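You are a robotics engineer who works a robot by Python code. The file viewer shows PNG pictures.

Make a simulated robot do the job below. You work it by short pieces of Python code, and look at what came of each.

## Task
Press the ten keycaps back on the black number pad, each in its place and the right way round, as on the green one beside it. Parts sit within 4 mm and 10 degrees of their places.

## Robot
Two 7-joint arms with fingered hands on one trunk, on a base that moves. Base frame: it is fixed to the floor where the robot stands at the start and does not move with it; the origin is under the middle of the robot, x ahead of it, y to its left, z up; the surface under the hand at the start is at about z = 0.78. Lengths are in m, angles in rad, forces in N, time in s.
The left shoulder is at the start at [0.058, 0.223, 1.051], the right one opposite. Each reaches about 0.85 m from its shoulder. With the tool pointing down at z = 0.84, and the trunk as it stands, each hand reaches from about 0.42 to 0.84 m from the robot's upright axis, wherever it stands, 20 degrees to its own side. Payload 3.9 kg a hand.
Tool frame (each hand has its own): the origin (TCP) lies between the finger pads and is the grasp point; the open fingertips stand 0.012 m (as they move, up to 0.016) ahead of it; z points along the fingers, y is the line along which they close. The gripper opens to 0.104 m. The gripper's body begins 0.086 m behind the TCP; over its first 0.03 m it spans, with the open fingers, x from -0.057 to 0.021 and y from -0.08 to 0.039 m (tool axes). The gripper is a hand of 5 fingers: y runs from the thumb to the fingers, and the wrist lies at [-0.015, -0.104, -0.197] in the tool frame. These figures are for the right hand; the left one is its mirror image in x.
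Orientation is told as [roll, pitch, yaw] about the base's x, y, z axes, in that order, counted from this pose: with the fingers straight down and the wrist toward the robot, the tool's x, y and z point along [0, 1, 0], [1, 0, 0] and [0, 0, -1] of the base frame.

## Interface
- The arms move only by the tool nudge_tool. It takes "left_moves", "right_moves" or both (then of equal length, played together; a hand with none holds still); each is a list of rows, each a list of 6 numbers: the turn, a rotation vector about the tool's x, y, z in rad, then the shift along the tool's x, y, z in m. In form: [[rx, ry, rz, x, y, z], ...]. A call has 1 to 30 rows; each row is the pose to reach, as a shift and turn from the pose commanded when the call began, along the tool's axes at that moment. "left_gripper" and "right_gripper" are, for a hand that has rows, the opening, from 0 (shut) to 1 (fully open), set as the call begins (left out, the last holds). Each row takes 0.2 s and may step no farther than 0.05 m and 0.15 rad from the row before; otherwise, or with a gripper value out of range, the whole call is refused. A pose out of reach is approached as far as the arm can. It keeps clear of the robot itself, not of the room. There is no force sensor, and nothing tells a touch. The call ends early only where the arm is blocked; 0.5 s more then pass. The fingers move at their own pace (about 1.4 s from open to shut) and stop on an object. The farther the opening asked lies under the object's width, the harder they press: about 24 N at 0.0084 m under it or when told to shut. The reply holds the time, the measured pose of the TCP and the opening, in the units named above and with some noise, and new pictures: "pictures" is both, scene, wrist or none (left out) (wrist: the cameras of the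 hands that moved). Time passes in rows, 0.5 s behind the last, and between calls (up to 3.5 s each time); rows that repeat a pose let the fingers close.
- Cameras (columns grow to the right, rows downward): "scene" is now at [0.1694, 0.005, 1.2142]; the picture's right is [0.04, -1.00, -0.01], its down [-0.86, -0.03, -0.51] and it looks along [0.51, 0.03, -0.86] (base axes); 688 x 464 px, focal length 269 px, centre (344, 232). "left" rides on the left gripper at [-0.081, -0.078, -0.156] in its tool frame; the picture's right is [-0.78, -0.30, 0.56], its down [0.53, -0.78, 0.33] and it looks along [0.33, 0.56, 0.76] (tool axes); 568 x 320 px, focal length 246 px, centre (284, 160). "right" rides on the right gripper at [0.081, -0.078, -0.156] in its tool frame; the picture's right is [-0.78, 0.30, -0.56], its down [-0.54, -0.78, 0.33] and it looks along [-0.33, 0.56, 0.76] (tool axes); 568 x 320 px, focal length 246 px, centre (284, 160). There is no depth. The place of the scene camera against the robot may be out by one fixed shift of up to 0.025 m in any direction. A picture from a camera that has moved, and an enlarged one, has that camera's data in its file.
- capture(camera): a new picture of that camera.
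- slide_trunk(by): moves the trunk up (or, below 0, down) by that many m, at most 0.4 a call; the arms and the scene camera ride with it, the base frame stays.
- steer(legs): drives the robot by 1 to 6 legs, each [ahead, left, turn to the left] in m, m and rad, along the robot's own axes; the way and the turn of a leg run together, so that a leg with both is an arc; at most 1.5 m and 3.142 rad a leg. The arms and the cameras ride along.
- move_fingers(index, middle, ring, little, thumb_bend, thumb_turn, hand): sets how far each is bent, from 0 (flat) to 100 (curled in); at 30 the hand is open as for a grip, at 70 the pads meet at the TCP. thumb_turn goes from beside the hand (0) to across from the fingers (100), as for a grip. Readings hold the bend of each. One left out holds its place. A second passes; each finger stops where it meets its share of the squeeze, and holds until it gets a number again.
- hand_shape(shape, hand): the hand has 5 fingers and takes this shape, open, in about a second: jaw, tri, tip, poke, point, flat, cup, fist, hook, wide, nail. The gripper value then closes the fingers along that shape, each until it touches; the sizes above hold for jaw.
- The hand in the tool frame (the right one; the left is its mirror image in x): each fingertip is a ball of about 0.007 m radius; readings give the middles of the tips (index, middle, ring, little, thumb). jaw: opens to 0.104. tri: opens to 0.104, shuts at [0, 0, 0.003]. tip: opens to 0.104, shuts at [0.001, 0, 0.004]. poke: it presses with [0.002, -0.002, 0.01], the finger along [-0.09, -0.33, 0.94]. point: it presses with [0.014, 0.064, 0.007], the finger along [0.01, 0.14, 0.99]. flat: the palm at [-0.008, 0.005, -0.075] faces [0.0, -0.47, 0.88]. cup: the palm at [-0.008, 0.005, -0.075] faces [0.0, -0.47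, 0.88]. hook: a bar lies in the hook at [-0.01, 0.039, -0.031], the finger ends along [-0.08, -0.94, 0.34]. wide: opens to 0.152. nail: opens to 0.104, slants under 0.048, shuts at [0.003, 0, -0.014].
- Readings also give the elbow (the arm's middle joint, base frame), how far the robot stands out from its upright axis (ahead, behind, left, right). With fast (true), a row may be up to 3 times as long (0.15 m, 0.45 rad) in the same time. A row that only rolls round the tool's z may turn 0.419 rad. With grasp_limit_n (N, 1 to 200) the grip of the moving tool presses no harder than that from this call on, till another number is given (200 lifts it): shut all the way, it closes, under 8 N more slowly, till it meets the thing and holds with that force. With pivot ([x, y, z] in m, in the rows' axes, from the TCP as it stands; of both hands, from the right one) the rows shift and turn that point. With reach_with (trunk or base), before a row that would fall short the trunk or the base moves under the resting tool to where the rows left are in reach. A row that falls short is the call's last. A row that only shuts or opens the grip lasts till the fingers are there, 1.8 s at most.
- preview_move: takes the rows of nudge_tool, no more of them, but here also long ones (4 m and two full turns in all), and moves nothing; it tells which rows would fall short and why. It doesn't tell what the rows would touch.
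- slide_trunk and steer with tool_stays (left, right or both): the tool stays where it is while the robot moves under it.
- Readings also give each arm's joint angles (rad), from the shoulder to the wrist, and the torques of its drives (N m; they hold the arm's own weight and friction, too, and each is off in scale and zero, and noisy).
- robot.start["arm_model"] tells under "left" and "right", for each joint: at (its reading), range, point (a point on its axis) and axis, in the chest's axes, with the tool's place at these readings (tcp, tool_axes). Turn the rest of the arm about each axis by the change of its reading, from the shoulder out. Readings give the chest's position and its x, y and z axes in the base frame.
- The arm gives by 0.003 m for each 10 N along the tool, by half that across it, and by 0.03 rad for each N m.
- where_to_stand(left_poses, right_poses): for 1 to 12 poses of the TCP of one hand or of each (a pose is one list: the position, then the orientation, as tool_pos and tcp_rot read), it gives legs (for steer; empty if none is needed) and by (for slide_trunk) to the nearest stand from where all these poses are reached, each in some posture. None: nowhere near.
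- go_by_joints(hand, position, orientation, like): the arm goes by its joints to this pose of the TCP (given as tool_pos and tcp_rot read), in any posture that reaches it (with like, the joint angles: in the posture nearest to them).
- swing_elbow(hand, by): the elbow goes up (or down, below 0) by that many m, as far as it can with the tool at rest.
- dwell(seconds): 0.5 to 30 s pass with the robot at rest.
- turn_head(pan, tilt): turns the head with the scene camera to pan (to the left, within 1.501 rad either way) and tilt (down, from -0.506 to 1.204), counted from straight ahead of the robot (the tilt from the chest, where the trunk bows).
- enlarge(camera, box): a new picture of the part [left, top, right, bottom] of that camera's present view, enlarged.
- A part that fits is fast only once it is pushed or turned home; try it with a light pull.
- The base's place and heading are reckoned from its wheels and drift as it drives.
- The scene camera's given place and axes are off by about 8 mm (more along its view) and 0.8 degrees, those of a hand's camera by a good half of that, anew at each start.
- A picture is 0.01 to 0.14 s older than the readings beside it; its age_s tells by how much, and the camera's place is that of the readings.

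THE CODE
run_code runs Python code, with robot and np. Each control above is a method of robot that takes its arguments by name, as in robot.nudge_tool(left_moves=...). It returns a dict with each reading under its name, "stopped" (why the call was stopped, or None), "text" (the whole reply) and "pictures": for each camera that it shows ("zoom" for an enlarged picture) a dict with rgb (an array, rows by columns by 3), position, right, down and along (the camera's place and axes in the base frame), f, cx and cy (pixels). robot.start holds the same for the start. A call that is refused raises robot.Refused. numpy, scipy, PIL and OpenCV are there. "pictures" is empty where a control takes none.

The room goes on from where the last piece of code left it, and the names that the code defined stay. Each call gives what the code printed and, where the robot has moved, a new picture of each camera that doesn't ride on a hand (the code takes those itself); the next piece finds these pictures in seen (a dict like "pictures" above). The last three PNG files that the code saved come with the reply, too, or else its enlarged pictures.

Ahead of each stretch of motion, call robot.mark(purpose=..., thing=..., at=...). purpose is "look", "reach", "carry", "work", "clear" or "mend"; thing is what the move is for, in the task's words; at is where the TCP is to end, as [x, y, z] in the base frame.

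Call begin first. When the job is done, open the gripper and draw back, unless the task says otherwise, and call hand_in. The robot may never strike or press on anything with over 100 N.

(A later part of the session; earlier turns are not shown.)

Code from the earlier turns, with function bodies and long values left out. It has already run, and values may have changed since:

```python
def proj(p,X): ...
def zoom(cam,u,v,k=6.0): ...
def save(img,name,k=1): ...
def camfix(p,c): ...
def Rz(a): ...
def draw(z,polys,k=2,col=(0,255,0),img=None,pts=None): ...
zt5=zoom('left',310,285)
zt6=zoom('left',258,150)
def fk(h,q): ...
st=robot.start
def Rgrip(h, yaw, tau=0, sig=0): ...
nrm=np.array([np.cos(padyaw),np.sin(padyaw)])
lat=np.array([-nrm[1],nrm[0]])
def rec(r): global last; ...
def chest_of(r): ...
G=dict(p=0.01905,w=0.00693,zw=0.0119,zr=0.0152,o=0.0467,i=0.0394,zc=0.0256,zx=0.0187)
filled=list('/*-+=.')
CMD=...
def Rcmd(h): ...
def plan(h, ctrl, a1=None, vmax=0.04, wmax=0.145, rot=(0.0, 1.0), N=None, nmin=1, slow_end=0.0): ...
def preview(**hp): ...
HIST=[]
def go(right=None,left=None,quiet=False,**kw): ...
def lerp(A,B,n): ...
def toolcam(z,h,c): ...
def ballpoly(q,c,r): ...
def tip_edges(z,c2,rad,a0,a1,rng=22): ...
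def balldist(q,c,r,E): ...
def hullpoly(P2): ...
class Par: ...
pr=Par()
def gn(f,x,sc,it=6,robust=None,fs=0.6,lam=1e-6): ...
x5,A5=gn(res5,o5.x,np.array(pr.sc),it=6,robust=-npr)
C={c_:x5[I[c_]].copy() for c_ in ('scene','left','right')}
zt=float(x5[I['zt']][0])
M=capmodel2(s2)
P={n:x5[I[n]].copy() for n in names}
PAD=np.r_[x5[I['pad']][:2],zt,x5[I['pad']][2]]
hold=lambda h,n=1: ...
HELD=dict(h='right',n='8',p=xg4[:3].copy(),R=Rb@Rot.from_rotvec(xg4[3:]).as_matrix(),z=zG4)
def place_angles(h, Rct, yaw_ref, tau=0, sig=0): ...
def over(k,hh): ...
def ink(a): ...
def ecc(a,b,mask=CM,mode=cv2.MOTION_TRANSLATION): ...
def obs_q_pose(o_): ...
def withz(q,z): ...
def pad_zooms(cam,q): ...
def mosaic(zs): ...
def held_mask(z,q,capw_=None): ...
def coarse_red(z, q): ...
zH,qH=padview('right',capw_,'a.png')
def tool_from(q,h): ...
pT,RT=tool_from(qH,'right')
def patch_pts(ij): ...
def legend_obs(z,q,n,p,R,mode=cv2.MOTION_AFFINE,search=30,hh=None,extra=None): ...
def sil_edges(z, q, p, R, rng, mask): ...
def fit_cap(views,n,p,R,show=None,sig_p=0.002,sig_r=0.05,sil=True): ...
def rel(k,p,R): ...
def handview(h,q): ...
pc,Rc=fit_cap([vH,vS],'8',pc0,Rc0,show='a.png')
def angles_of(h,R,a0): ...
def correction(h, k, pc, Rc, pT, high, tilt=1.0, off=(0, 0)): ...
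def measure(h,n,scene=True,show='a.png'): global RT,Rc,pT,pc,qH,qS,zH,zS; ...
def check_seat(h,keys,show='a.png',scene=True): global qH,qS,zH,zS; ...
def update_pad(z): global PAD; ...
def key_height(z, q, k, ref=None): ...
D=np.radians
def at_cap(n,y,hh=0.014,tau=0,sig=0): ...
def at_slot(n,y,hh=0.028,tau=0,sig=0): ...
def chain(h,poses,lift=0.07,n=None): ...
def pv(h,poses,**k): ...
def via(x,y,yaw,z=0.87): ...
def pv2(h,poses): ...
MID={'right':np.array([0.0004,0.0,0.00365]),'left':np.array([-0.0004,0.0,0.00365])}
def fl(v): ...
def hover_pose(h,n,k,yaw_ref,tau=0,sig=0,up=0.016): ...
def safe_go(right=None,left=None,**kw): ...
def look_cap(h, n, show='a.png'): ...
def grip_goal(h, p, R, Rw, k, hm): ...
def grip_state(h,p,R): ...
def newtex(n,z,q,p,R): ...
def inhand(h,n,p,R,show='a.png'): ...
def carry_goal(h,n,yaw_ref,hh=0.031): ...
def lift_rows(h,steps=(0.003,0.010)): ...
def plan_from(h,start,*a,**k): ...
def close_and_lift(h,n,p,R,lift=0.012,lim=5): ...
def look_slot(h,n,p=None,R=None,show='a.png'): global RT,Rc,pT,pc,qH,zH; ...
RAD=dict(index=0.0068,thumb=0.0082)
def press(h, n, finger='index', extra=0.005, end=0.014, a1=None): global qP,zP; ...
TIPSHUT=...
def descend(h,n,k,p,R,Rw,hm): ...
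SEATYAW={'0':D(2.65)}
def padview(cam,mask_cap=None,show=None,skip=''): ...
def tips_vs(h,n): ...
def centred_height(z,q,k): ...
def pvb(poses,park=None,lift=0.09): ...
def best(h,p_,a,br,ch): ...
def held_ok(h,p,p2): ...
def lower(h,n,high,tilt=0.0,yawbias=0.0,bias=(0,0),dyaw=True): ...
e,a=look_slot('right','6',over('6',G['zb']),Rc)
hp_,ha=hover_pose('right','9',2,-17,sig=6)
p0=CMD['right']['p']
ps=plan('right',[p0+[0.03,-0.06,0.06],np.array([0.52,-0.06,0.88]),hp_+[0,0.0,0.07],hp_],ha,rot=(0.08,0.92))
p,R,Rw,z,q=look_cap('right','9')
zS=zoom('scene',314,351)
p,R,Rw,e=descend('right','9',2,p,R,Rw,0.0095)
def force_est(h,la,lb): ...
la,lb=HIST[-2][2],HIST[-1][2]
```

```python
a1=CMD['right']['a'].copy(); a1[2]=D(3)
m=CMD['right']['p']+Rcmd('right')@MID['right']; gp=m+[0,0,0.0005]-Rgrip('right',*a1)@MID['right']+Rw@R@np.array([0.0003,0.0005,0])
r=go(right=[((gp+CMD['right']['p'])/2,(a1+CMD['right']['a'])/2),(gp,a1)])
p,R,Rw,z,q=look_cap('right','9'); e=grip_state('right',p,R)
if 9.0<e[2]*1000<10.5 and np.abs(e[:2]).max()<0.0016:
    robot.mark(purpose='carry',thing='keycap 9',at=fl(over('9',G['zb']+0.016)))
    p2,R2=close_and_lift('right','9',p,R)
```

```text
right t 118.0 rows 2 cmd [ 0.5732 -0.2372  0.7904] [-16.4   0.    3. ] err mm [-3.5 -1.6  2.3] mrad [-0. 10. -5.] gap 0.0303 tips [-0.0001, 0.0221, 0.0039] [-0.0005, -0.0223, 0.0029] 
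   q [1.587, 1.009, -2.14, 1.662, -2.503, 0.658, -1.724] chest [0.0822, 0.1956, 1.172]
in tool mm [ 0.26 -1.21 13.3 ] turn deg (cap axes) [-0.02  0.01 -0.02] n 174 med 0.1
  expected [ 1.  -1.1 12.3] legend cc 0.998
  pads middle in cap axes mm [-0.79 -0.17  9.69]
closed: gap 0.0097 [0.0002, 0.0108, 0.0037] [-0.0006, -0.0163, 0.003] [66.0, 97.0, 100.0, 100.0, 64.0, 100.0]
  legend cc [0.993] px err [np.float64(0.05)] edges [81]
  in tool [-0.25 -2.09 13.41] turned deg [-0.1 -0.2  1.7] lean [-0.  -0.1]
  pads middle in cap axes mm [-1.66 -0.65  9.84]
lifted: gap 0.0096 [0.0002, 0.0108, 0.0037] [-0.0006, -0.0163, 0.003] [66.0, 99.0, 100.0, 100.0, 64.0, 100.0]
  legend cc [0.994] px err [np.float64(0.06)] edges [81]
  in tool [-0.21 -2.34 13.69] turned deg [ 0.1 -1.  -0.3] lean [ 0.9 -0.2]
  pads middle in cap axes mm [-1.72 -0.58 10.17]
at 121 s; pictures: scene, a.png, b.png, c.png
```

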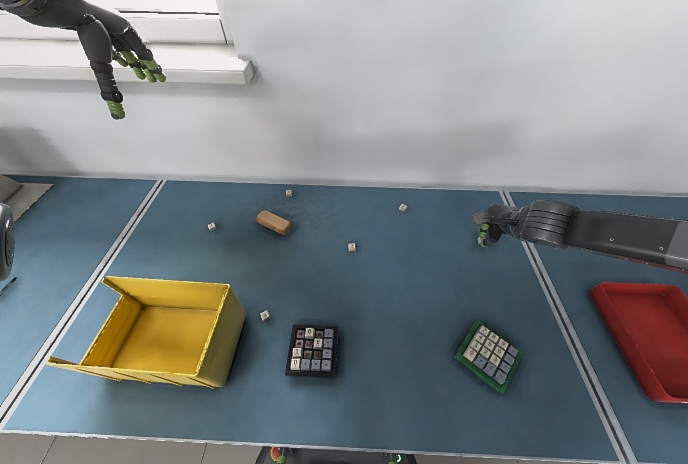

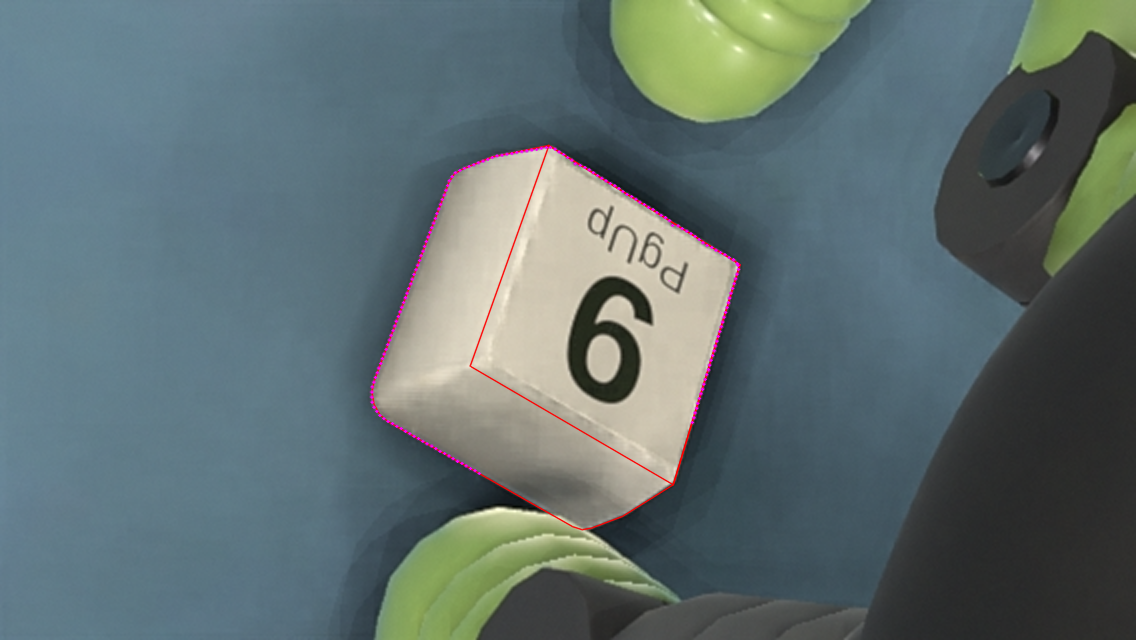

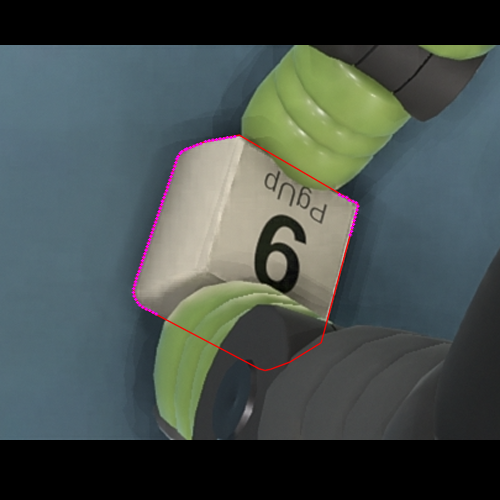

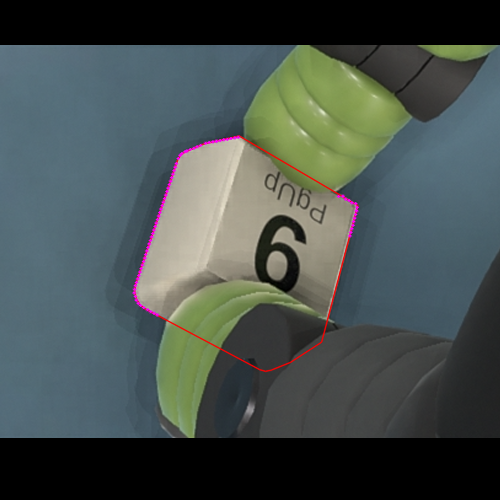

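```python
OFFPAD={'right':np.array([-0.0032,-0.0011,0.0018]),'left':np.zeros(3)}
def carry_goal(h,n,yaw_ref,hh=0.030):
    a=place_angles(h,HELD['R'],D(yaw_ref),*CMD[h]['a'][1:]); return over(n,hh)-Rgrip(h,*a)@HELD['p']-OFFPAD[h],a
tg,aP=carry_goal('right','9',-189); aP[0]-=D(1); p0=CMD['right']['p']
ps=plan('right',[p0+[0.0,0.0,0.06],np.array([0.50,-0.02,0.86]),tg+[0.0,-0.0,0.055],tg],aP,rot=(0.03,0.88),vmax=0.036); print(len(ps),np.degrees(aP))
r=safe_go(right=ps)
e,a=measure('right','9',scene=False); tips_vs('right','9'); save(zH['rgb'],'b.png',1.0)
```

```text
24 [-192.1455    0.        3.    ]
right t 126.9 rows 24 cmd [0.3847 0.1898 0.8224] [-192.1    0.     3. ] err mm [-3.3 -1.5  2.7] mrad [-4. 11. -0.] gap 0.0096 tips [0.0002, 0.0108, 0.0037] [-0.0006, -0.0163, 0.003] 
   q [1.484, 0.08, -1.897, 1.515, -0.963, 1.346, 1.316] chest [0.0854, 0.196, 1.1702]
right pad view: n 115 med 0.31 legends px {'/': 0.5, '*': 0.3, '-': 0.2, '+': 0.3, '=': 0.6} corr [-0.6  0.2 -0.4 -2.2 -3.8  1.1]
  legend cc [0.987] px err [np.float64(0.14)] edges [82]
  cap 9 vs seat (up,left,high) mm [-0.08 -1.08 15.37] turn deg [-0.84 -0.28 -1.1 ]
  in tool [ 0.01 -2.5  13.84] tool-cmd mm [-3.44 -1.74  3.48] tool-reading [-0.13 -0.22  0.75]
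  ball bottoms over the table mm: index 35.6 thumb 33.3 (key tops 26.6); tips x 0.0002 -0.0006
at 127 s; pictures: scene, a.png, b.png
```

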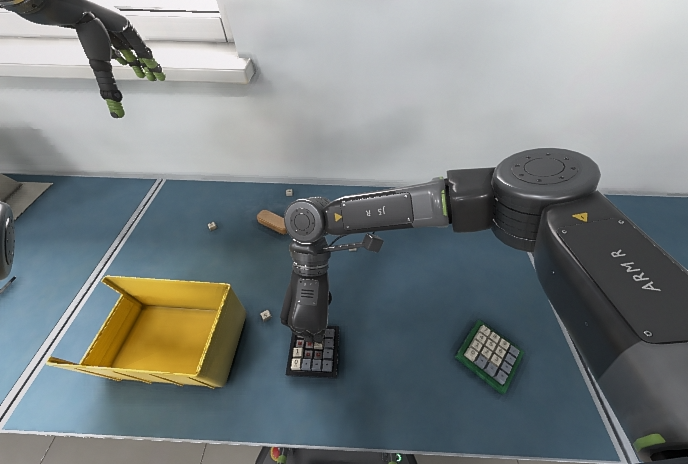

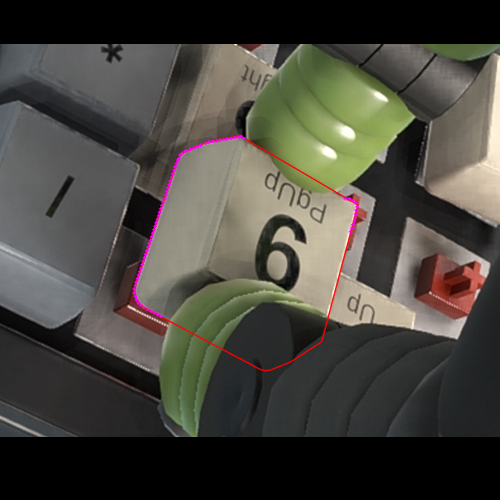

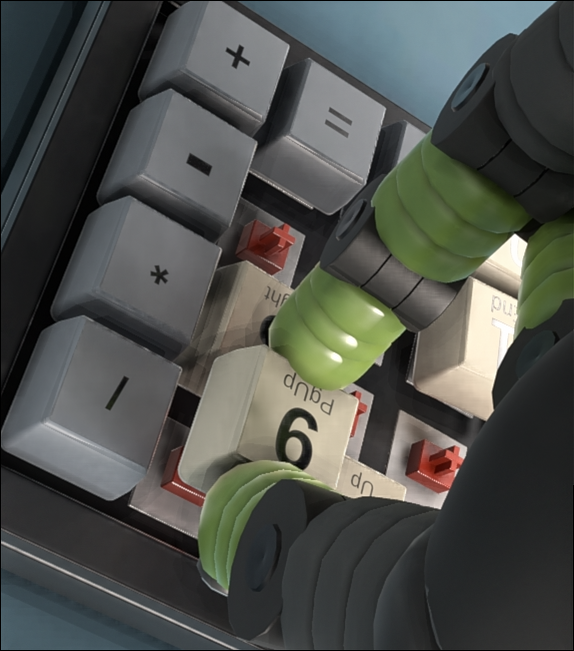

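```python
lower('right','9',0.0040,dyaw=False,bias=(0.0003,-0.0001))
e,a=measure('right','9',scene=False); tips_vs('right','9')
```

```text
step mm [  0.5   0.9 -11.4] deg [0. 0. 0.]
right pad view: n 97 med 0.3 legends px {'/': 0.4, '*': 0.2, '-': 0.3, '+': 0.4, '=': 0.7} corr [ 0.8 -0.1  0.1 -2.9 -3.7  2.1]
  legend cc [0.953] px err [np.float64(0.79)] edges [64]
  cap 9 vs seat (up,left,high) mm [0.43 0.26 5.28] turn deg [-0.7  -1.04 -1.61]
  in tool [ 0.01 -2.83 13.85] tool-cmd mm [-3.53 -1.3   4.79] tool-reading [-0.2  -0.41  2.19]
  ball bottoms over the table mm: index 25.8 thumb 23.2 (key tops 26.6); tips x 0.0013 -0.0006
at 128 s; pictures: scene, a.png
```

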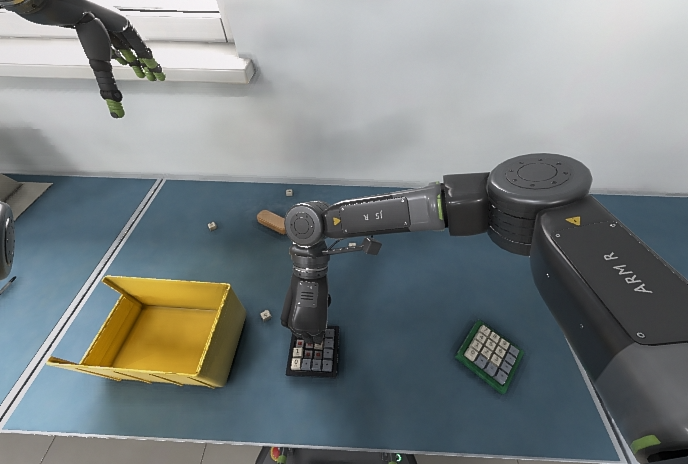

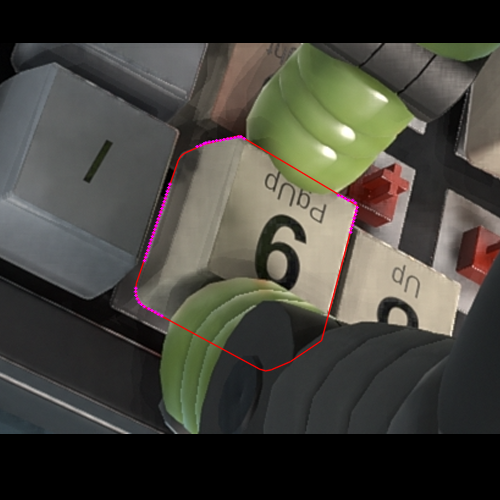

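```python
lower('right','9',0.0030,dyaw=False,bias=(0.0002,-0.0001))
e,a=measure('right','9',scene=False,show='b.png'); tips_vs('right','9')
if np.abs(e[:2]).max()<0.0009 and e[2]<0.0045:
    r=go(right=hold('right',1),right_gripper=0.21,quiet=True)
    e,a=look_slot('right','9',pc-[0,0,0.002],Rc)
```

```text
step mm [-0.3 -0.4 -2.3] deg [0. 0. 0.]
right pad view: n 99 med 0.33 legends px {'/': 0.5, '*': 0.3, '-': 0.2, '+': 0.3, '=': 0.6} corr [ 0.2 -0.3 -1.  -2.8 -3.9  0.3]
  legend cc [0.965] px err [np.float64(0.58)] edges [60]
  cap 9 vs seat (up,left,high) mm [0.22 0.29 5.11] turn deg [-0.76  0.1  -1.22]
  in tool [ 0.06 -3.04 13.8 ] tool-cmd mm [-3.59 -0.78  6.87] tool-reading [-0.17 -0.45  2.29]
  ball bottoms over the table mm: index 25.7 thumb 23.0 (key tops 26.6); tips x 0.0013 -0.0006
at 129 s; pictures: scene, b.png
```

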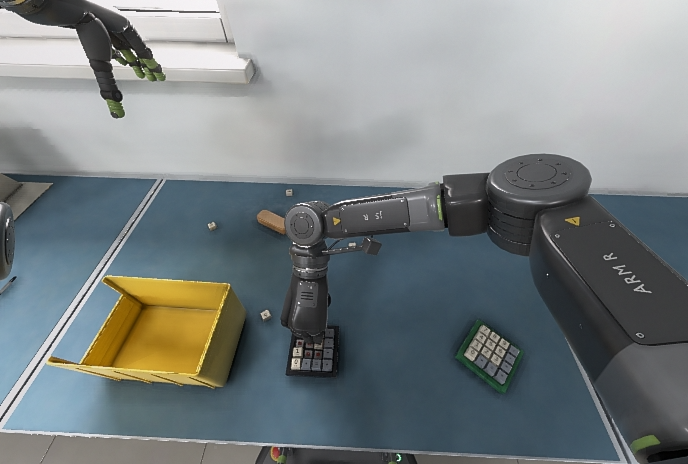

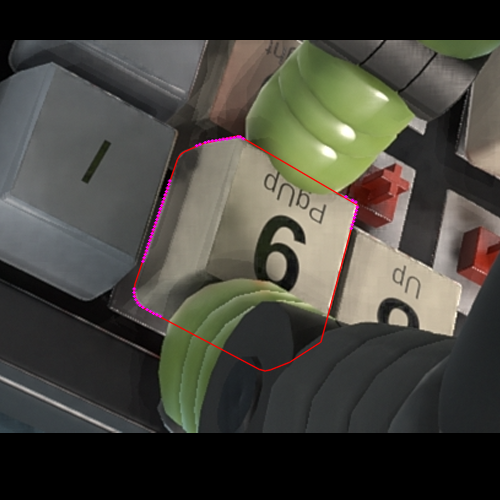

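```python
print(force_est('right',HIST[-3][2],HIST[-1][2]))
gp=CMD['right']['p']+[0,0,0.0032]
go(right=[(gp,CMD['right']['a'])],quiet=True)
e,a=measure('right','9',scene=False,show='b.png'); tips_vs('right','9'); print(force_est('right',HIST[-4][2],HIST[-1][2]))
if np.abs(e[:2]).max()<0.0008 and e[2]<0.0062:
    r=go(right=hold('right',1),right_gripper=0.21,quiet=True)
    e,a=look_slot('right','9',over('9',G['zb']+0.0015),Rc)
```

```text
(array([ 0.1, -2.4, 14.4]), np.float64(13.6))
right pad view: n 90 med 0.39 legends px {'/': 0.3, '*': 0.2, '-': 0.3, '+': 0.5, '=': 0.8} corr [ 0.2 -0.2 -0.7 -2.4 -3.6  0.4]
  legend cc [0.965] px err [np.float64(0.5)] edges [59]
  cap 9 vs seat (up,left,high) mm [0.31 0.2  5.12] turn deg [-0.66 -0.13 -1.32]
  in tool [ 0.04 -2.96 13.84] tool-cmd mm [-3.45 -0.93  3.72] tool-reading [-0.23 -0.3   2.04]
  ball bottoms over the table mm: index 25.7 thumb 23.1 (key tops 26.6); tips x 0.0013 -0.0006
(array([0.3, 1.6, 5. ]), np.float64(5.4))
right pad view: n 115 med 0.27 legends px {'/': 0.3, '*': 0.2, '-': 0.1, '+': 0.2, '=': 0.5, '8': 0.8} corr [-0.7 -0.8  0.8 -1.8 -4.2  1.6]
  legend cc [0.998] px err [np.float64(0.13)] edges [66]
  cap 9 vs seat (up,left,high) mm [ 0.39 -0.61  1.93] turn deg [-0.11 -0.4  -0.75]
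  if centred along the ray: [-0.1  -0.1   0.89]
at 131 s; pictures: scene, b.png, a.png
```

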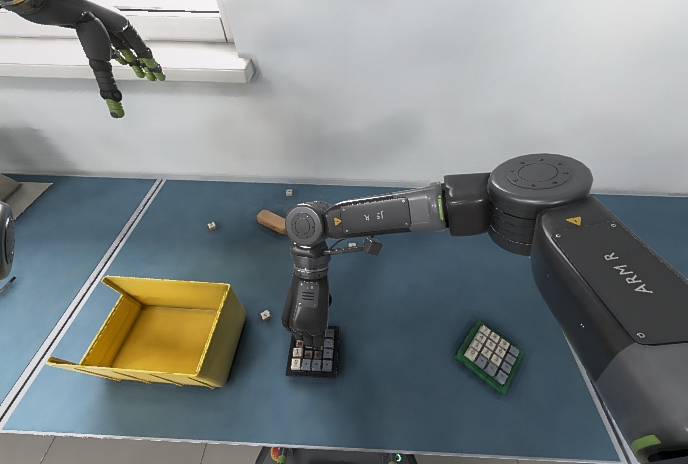

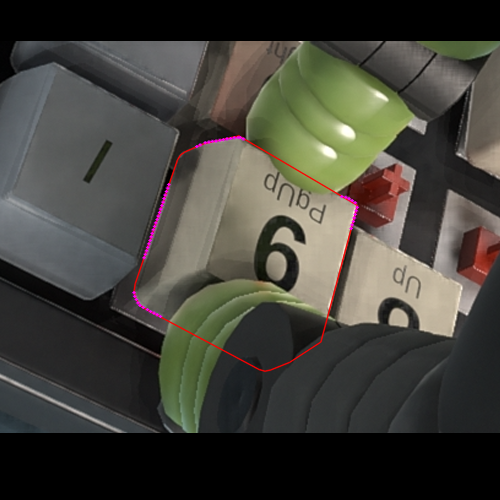

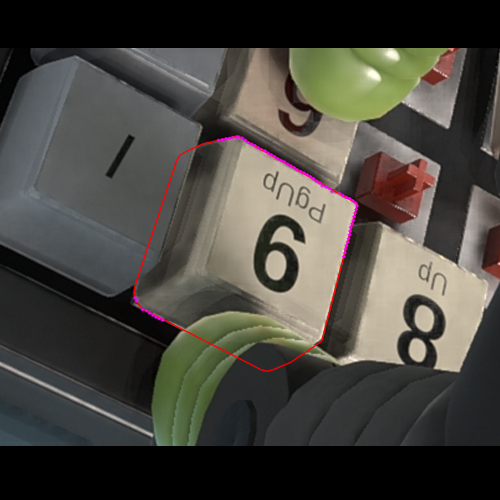

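```python
def press(h,n,finger='index',extra=0.0045,end=0.022,a1=None,offz=None,shift=(0,0)):
    c0=CMD[h]['p'].copy(); a0=CMD[h]['a'].copy(); a1=a0 if a1 is None else np.asarray(a1,float); off=pT-c0; R1_=Rgrip(h,*a1)@Rcmd(h).T@RT
    if offz is not None: off[2]=offz
    at=lambda hh:over(n,hh+RAD[finger])+Rz(PAD[3])@[shift[0],shift[1],0]-R1_@TIPSHUT[h][finger]-off
    top=at(G['zl']+0.007); low=at(G['zl']-0.003-extra)
    robot.mark(purpose='work',thing='keycap '+n,at=fl(at(G['zl']-0.003)+off))
    up=max(top[2],c0[2]+0.002)
    go(**{h:[(np.r_[c0[:2],(c0[2]+up)/2+0.001],a0),(np.r_[(c0[:2]*2+top[:2])/3,up],(2*a0+a1)/3),(np.r_[top[:2],up],a1)]},quiet=True); l0=last
    r=go(**{h:hold(h)+[(at(G['zl']+0.002),a1),(at(G['zl']-0.002),a1),(at(G['zl']-0.003-extra*0.55),a1),(low,a1)],h+'_gripper':0.0},quiet=True)
    global zP,qP
    tp=np.array(r[h+'_fingertips']); zP,qP=padview(h,M@Rz(PAD[3]).T+over(n,G['zb'])); p_,R_=tool_from(qP,h); b=p_+R_@tp[0 if finger=='index' else 4]
    print('  pressing: tip over the bottomed top (up,left,high) mm',(Rz(PAD[3]).T@(b-over(n,G['zl']-0.003+RAD[finger]))*1000).round(1),'arm gave mm',round((p_-CMD[h]['p']-off)[2]*1000,1),'force',force_est(h,l0,r),tp[0],tp[4])
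    save(zP['rgb'],'c.png',0.8)
    robot.mark(purpose='clear',thing='keycap '+n,at=fl(at(G['zl']+end)+off))
    go(**{h:[(at(G['zl']-0.002),a1),(at(G['zl']+0.004),a1),(at(G['zl']+end*0.7),a1),(at(G['zl']+end),a1)]},quiet=True)
press('right','9',offz=0.0028)
e,a=look_slot('right','9',over('9',G['zb']),Rc); filled.append('9'); SEATYAW['9']=a[2]; print(centred_height(zH,qH,'9'),centred_height(zH,qH,'6'))
```

```text
right pad view: n 79 med 0.39 legends px {'/': 0.4, '*': 0.1, '-': 0.3, '+': 0.5, '=': 0.8} corr [ 0.2 -0.9 -1.7 -2.7 -4.1  1. ]
  pressing: tip over the bottomed top (up,left,high) mm [-3.4  1.6  1.7] arm gave mm 5.1 force (array([-1.8, -2.3, 15.5]), np.float64(15.6)) [0.0025 0.0051 0.0032] [ 0.0002 -0.0051  0.0034]
right pad view: n 88 med 0.26 legends px {'/': 0.3, '*': 0.1, '-': 0.3, '+': 0.4, '=': 0.6, '6': 0.4} corr [-0.4 -1.1 -0.1 -3.4 -4.7  0. ]
  legend cc [0.996] px err [np.float64(0.16)] edges [102]
  cap 9 vs seat (up,left,high) mm [ 0.15 -0.29  0.48] turn deg [-0.23  0.13  0.94]
  if centred along the ray: [-0.07 -0.08 -0.04]
(np.float64(-0.01), 0.8, 0.4, 1.0) (np.float64(-0.0), -2.4, 0.4, 1.0)
at 135 s; pictures: scene, c.png, a.png
```

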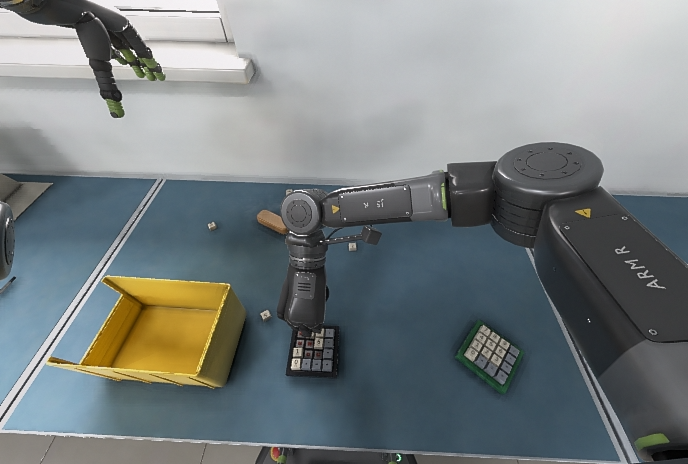

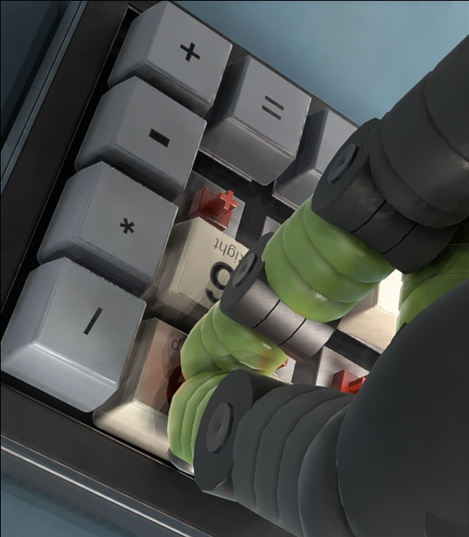

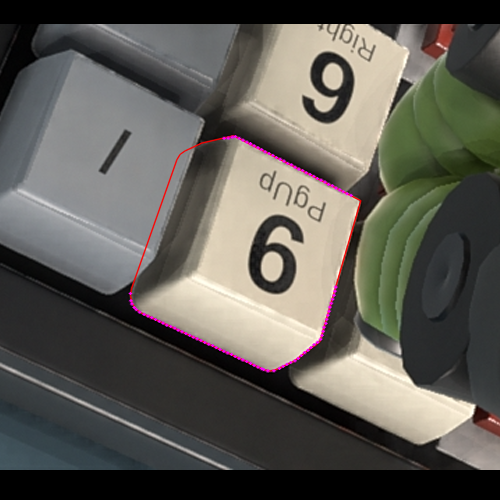

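```python
park=hover_pose('right','2',2,-43,sig=6,up=0.03)
def pvl(c):
    rr=lerp((CMD['right']['p']+[0,0,.03],CMD['right']['a']),park,3); rr=rr+[park]*(len(c)-3)
    t=preview(left=c,right=rr); print(len(c),' / '.join(l[:420] for l in t.split('\n') if 'fingertips' not in l))
for tau in (0,10,15,20,25,30):
    A=at_cap('4',-2.4,tau=tau); B=at_slot('4',80.5,tau=tau)
    c=lerp((CMD['left']['p'],CMD['left']['a']),(A[0]+[0,0,.08],A[1]),4)+[A]
    c+=plan_from('left',A,[A[0]+[0,0,0.1],B[0]+[0.02,0,0.08],B[0]],B[1],rot=(0.05,0.9))
    print(tau,end=' '); pvl(c)
```

```text
0 20 left hand would fall short: row 17, 18, 19, 20 (row 17: joint 6, 7 at its end (1 is at the shoulder); short by 0.041 m and 0.14 rad; another posture of the arm reaches the last pose; with reach_with the robot looks for a place from which the rows are in reach)
10 20 left hand would fall short: row 19, 20 (row 19: the arm would meet the robot's body; short by 0.019 m and 0.017 rad; another posture of the arm reaches the last pose; with reach_with the robot looks for a place from which the rows are in reach)
15 20 every row is in reach
20 20 every row is in reach
25 20 every row is in reach
30 20 every row is in reach
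at 135 s; pictures: scene
```

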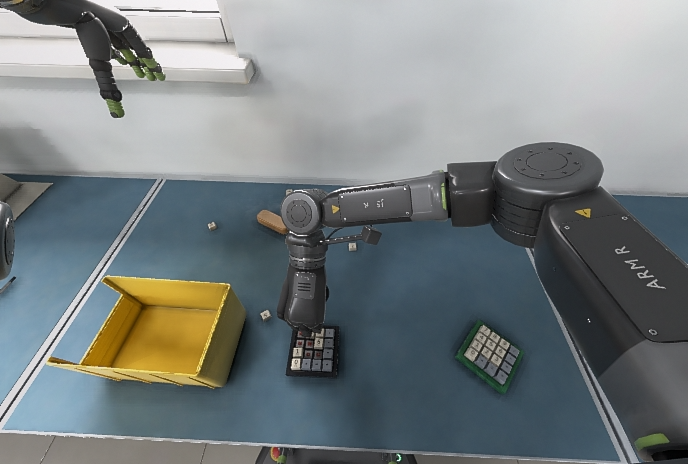

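```python
def handpts(h,open_=0.03):
    s=1 if h=='right' else -1
    B=[(x,y,z) for x in (-0.058,0.024) for y in (-0.08,0.042) for z in (-0.086,-0.129)]
    B+=[(x,y,z) for x in (-0.05,0.01) for y in (-0.015,0.048) for z in (-0.035,-0.07)]
    B+=[(x,y,0.01) for x in (-0.009,0.009) for y in (-open_/2-0.017,open_/2+0.015)]
    B+=[(x,y,z) for x in (-0.012,0.016) for y,z in ((-open_/2-0.03,-0.035),(-0.068,-0.07))]
    B+=[(0.081+a,-0.078+b,-0.156+c) for a in (-.025,.025) for b in (-.025,.025) for c in (-.025,.025)]
    B+=[(-0.015+a,-0.104+b,-0.197+c) for a in (-.045,.045) for b in (-.045,.045) for c in (-.045,.045)]
    return np.array(B)*[s,1,1]
def room_clear(h,ps,open_=0.03):
    w=s_=9
    for p_,a_ in ps:
        X=handpts(h,open_)@Rgrip(h,*a_).T+p_; n_=X[:,:2]@nrm; b_=X[:,:2]@lat
        w=min(w,(0.832-n_).min()); s_=min(s_,np.max(np.stack([0.787-n_,0.42-b_,1.08-X[:,2],X[:,2]-1.115]),0).min())
    return round(w,3),round(s_,3)
hp_,ha=hover_pose('left','4',1,-2,tau=26,up=0.032); p0=CMD['left']['p']
psL=plan('left',[np.array([0.68,0.38,0.98]),hp_+[-0.02,0.01,0.07],hp_],ha,rot=(0.0,0.8),N=17); print(len(psL),room_clear('left',psL,0.05))
pr0=CMD['right']['p']
psR=plan('right',[pr0+[0.02,-0.08,0.06],np.array([0.5,-0.1,0.89]),np.array([0.58,-0.20,0.88])],[D(-80),0,D(6)],rot=(0.05,1.0),N=17)
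print(preview(left=psL,right=psR))
print(max(np.linalg.norm(np.diff(np.array([p[0] for p in psR]),axis=0),axis=1)),max(np.abs(np.diff([p[1][0] for p in psR]))))
```

```text
17 (np.float64(0.023), np.float64(0.04))
every row is in reach
left fingertips at the last pose, as now bent (base frame): [[0.865, 0.244, 0.822], [0.866, 0.26, 0.829], [0.868, 0.273, 0.84], [0.865, 0.278, 0.863], [0.748, 0.254, 0.825]]
right fingertips at the last pose, as now bent (base frame): [[0.58, -0.206, 0.878], [0.567, -0.194, 0.938], [0.55, -0.193, 0.945], [0.538, -0.194, 0.951], [0.576, -0.195, 0.878]]
0.03555791915482333 0.14494813970247056
at 135 s; pictures: scene
```

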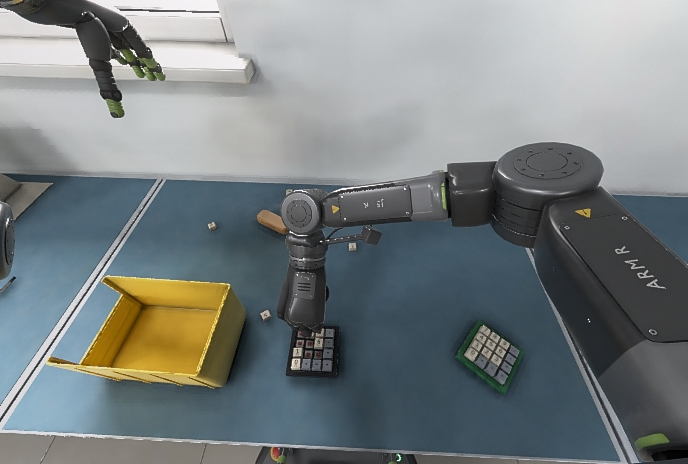

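```python
robot.mark(purpose='reach',thing='keycap 4',at=fl(np.r_[P['4'][:2],zt+0.013]))
r=rec(robot.hand_shape(shape='tip',hand='left')); tipsL_open=np.array(r['left_fingertips']); print(r['left_fingertips'])
zLo1=zoom('left',312,280); zLo2=zoom('left',266,150)
r=safe_go(left=psL,right=psR,left_gripper=0.29,right_gripper=0.28)
Lq=robot.capture(camera='left')['pictures']['left']; save(Lq['rgb'],'a.png',2)
tipsL=np.array(r['left_fingertips']); zLi=zoom('left',278,180); zLt=zoom('left',300,235); zS=zoom('scene',290,185)
ims=[]
tl0=np.array(st['left_fingertips'])
for z,cs in ((zLi,[(tipsL[0],.0068)]),(zLt,[(tipsL[4],.0082)]),(zt5,[(tl0[4],.0082)]),(zt6,[(tl0[i],.0068) for i in range(3)])):
    q=toolcam(z,'left',C['left']); ims.append(draw(z,[ballpoly(q,c,r_) for c,r_ in cs],k=1.25,col=(255,0,0)))
save(np.vstack([np.hstack(ims[:2]),np.hstack(ims[2:])]),'b.png'); save(zS['rgb'],'c.png',1.5)
```

```text
[[-0.0009, 0.0584, 0.0031], [0.009, -0.0031, -0.0448], [0.0247, -0.0076, -0.052], [0.0373, -0.0092, -0.0566], [0.0, -0.0589, 0.0019]]
right t 140.8 rows 17 cmd [ 0.58 -0.2   0.88] [-80.   0.   6.] err mm [-4.2  1.   2.2] mrad [-1.  5. -4.] gap 0.029 tips [0.0, 0.0219, 0.0035] [-0.0011, -0.0223, 0.0029] 
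   q [1.819, 0.59, -2.215, 1.607, -2.002, 1.529, -0.812] chest [0.0854, 0.1958, 1.1706]
left t 140.8 rows 17 cmd [0.8075 0.2518 0.8263] [-2.4 26.   0. ] err mm [-2.  -2.6 -0.2] mrad [ 0. -4. -1.] gap 0.029 tips [-0.0004, 0.0211, 0.0038] [0.0, -0.0234, 0.0031] 
   q [1.194, 0.079, -1.129, 0.709, 0.248, -1.262, 0.675] chest [0.0854, 0.1958, 1.1706]
at 141 s; pictures: scene, a.png, b.png, c.png
```

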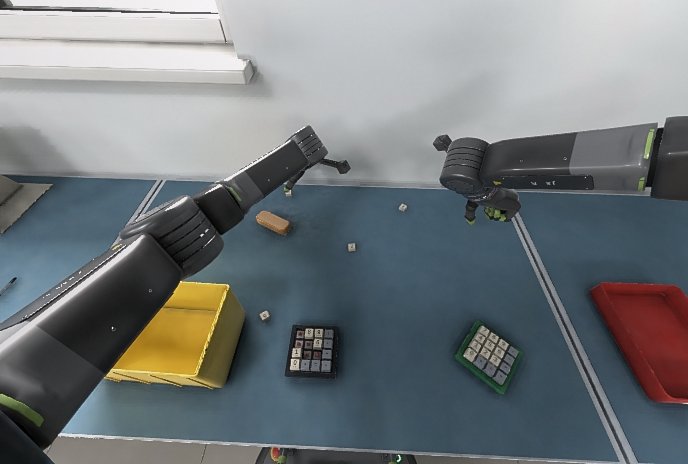

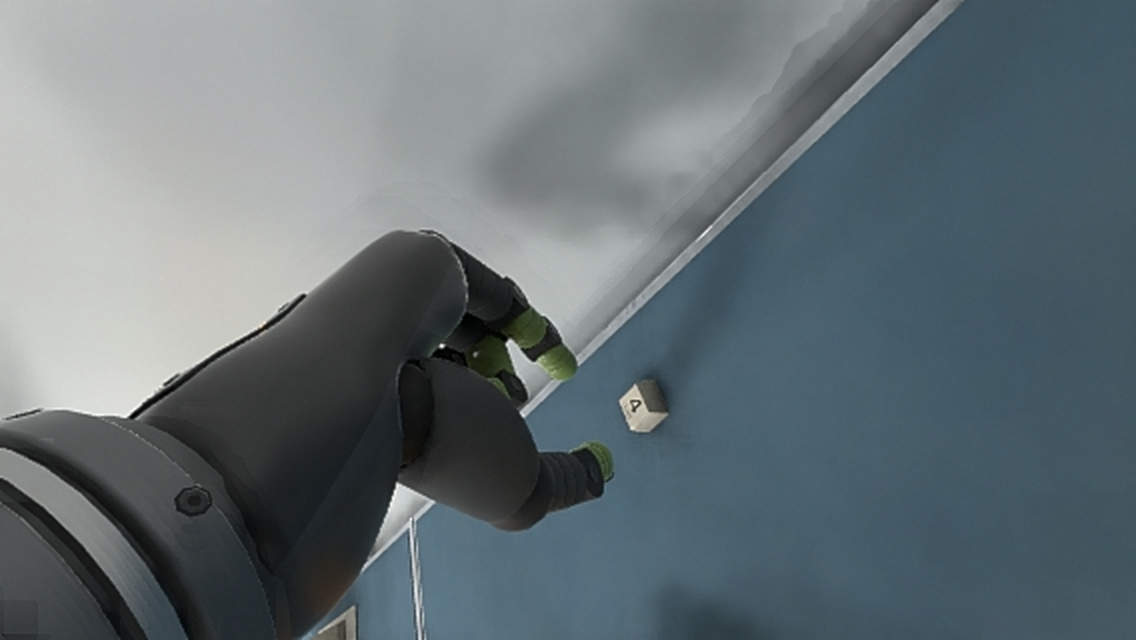

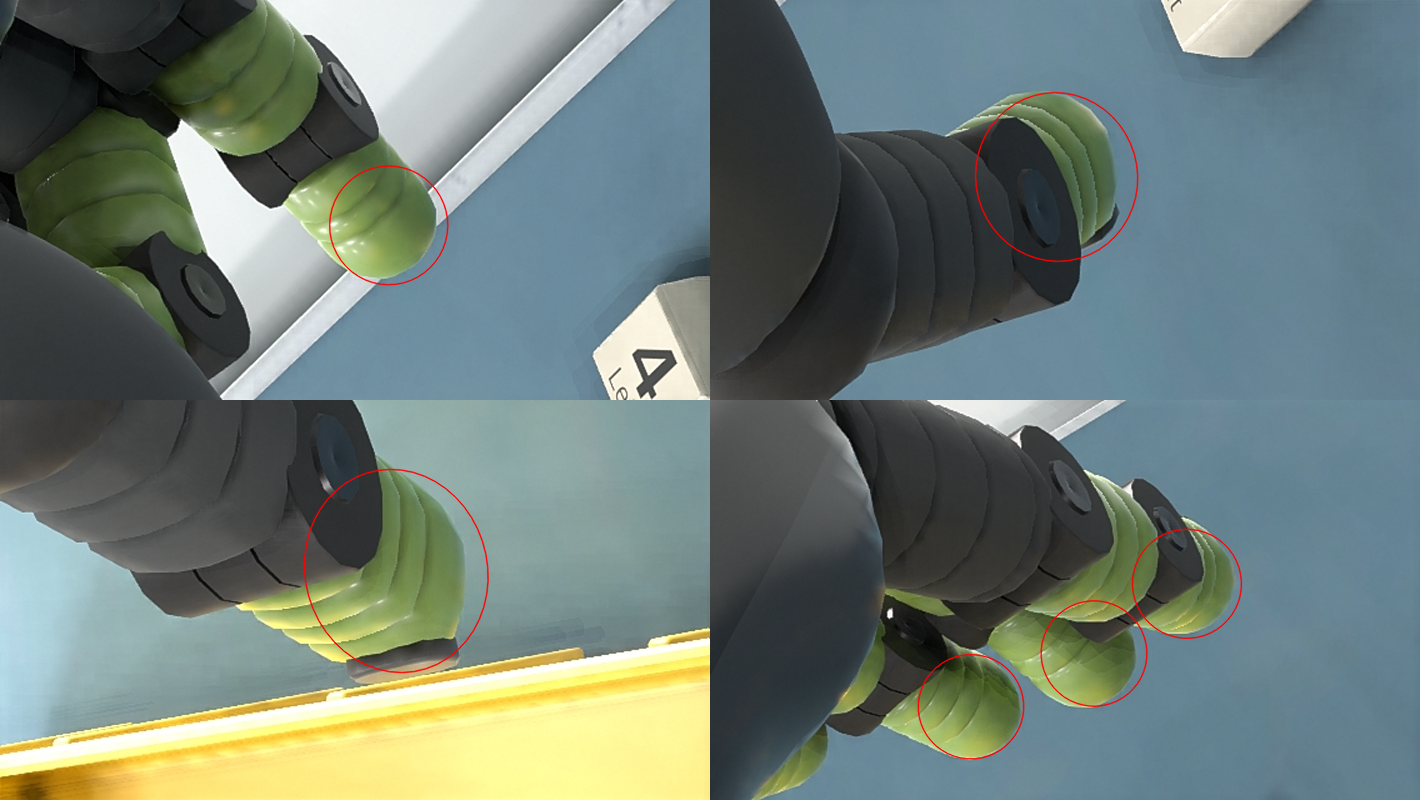

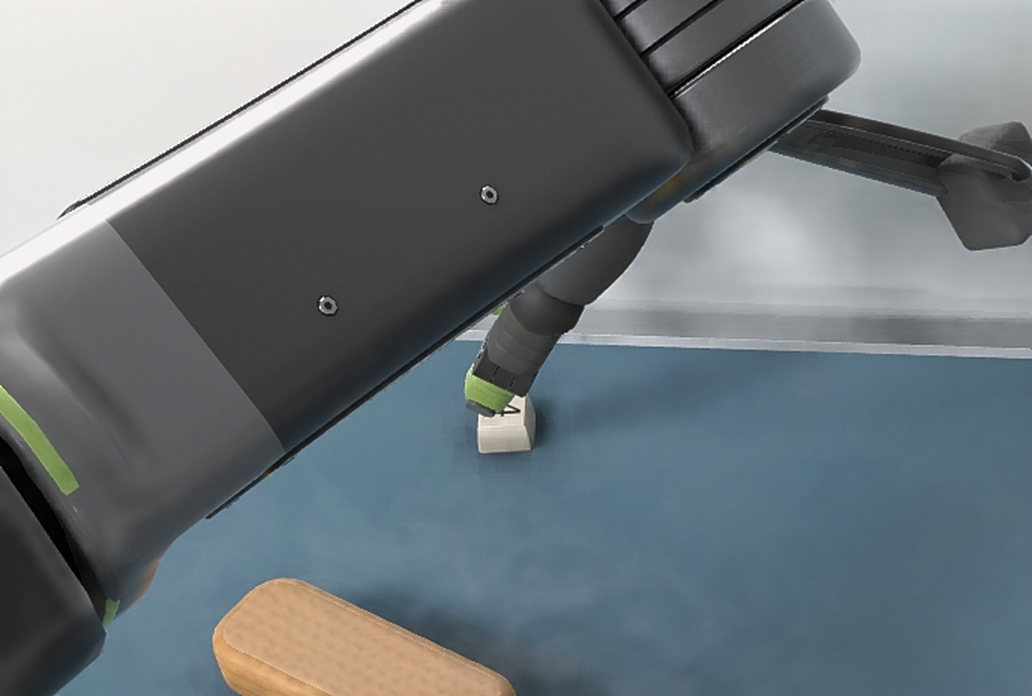

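```python
tbR=x5[pr.i['tb']].reshape(-1,3)*[-1,1,1]; LT=[]; ims=[]
j=0
for z,lst in ((zLi,[(tipsL[0],0,-25,130)]),(zLt,[(tipsL[4],1,-100,20)]),(zt5,[(tl0[4],1,-30,30)]),(zt6,[(tl0[0],0,-40,75),(tl0[1],0,-15,115),(tl0[2],0,-30,115)])):
    q=toolcam(z,'left',C['left']); E=[]
    for c,th_,a0,a1 in lst:
        bp=ballpoly(q,c,(.0068,.0082)[th_]); c2=bp.mean(0)+[-10,-2]; rad=np.linalg.norm(bp-bp.mean(0),axis=1).mean()
        e=tip_edges(z,c2,rad,a0,a1,rng=14); LT.append((z,c+tbR[j],th_,e)); E.append(e); j+=1
    ims.append((z,np.vstack(E)))
rb=x5[pr.i['rb']]
def f(x):
    out=[balldist(toolcam(z,'left',x[:6]),c+x[6+3*j:9+3*j],rb[th_],E)/0.0006 for j,(z,c,th_,E) in enumerate(LT)]
    return np.concatenate(out+[(x[:3]-C['left'][:3])/0.0015,(x[3:6]-C['left'][3:])/0.002,x[6:]/0.0004])
xl,A=gn(f,np.r_[C['left'],np.zeros(18)],0.002,robust=-24); print(C['left']*1000,'\n',xl[:6]*1000,np.sqrt(np.diag(np.linalg.inv(A)))[:6]*2,'\n',xl[6:].reshape(-1,3)*1000)
CL_old=C['left'].copy(); C['left']=xl[:6].copy()
out=[draw(z,[ballpoly(toolcam(z,'left',C['left']),c,rb[th_]) for zz,c,th_,e in LT if zz is z],k=1.25,col=(255,0,0),pts=E) for z,E in ims]
save(np.vstack([np.hstack(out[:2]),np.hstack(out[2:])]),'b.png')
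p,R,Rw,z,q=look_cap('left','4'); grip_state('left',p,R)
capw=np.r_[P['4'][:2],zt]; pt=capw-Rw@p; print('tool from cap',pt,'reading',last['left_tool_pos'],'cmd',CMD['left']['p'])
qs=camfix(zS,C['scene']); im=draw(zS,[hullpoly(proj(qs,M@Rz(P['4'][2]).T+capw)),ballpoly(qs,pt+Rw@(tipsL[4]+tbR[1]),.0082),ballpoly(qs,pt+Rw@tipsL[0],.0068)],k=6,col=(255,0,0))
c=proj(qs,capw)*6; save(im[int(c[1])-650:int(c[1])+200,int(c[0])-400:int(c[0])+400],'c.png')
```

```text
[-1.1833  0.2085 -8.4668  4.7845 -1.9722  2.7948] 
 [ 0.2501  0.3307 -8.994   4.7875 -2.2441  2.1075] [0.4354 0.4689 0.8636 1.8957 1.8581 1.8435] 
 [[ 0.0625  0.394  -0.2482]
 [ 0.8428  0.0881 -0.4085]
 [-0.1988 -0.1154  0.1056]
 [-0.6401  0.22    0.104 ]
 [-0.0896 -0.049   0.0872]
 [ 0.1098 -0.4794  0.3297]]
in tool mm [-16.73   1.65  43.75] turn deg (cap axes) [-0.01  0.11  0.15] n 185 med 0.43
  expected [-16.6   1.7  42.8] legend cc 0.973
  pads middle in cap axes mm [ 2.82 -1.84 43.2 ]
tool from cap [0.8055 0.2489 0.827 ] reading [0.8055, 0.2492, 0.8261] cmd [0.8075 0.2518 0.8263]
at 141 s; pictures: b.png, a.png, c.png
```

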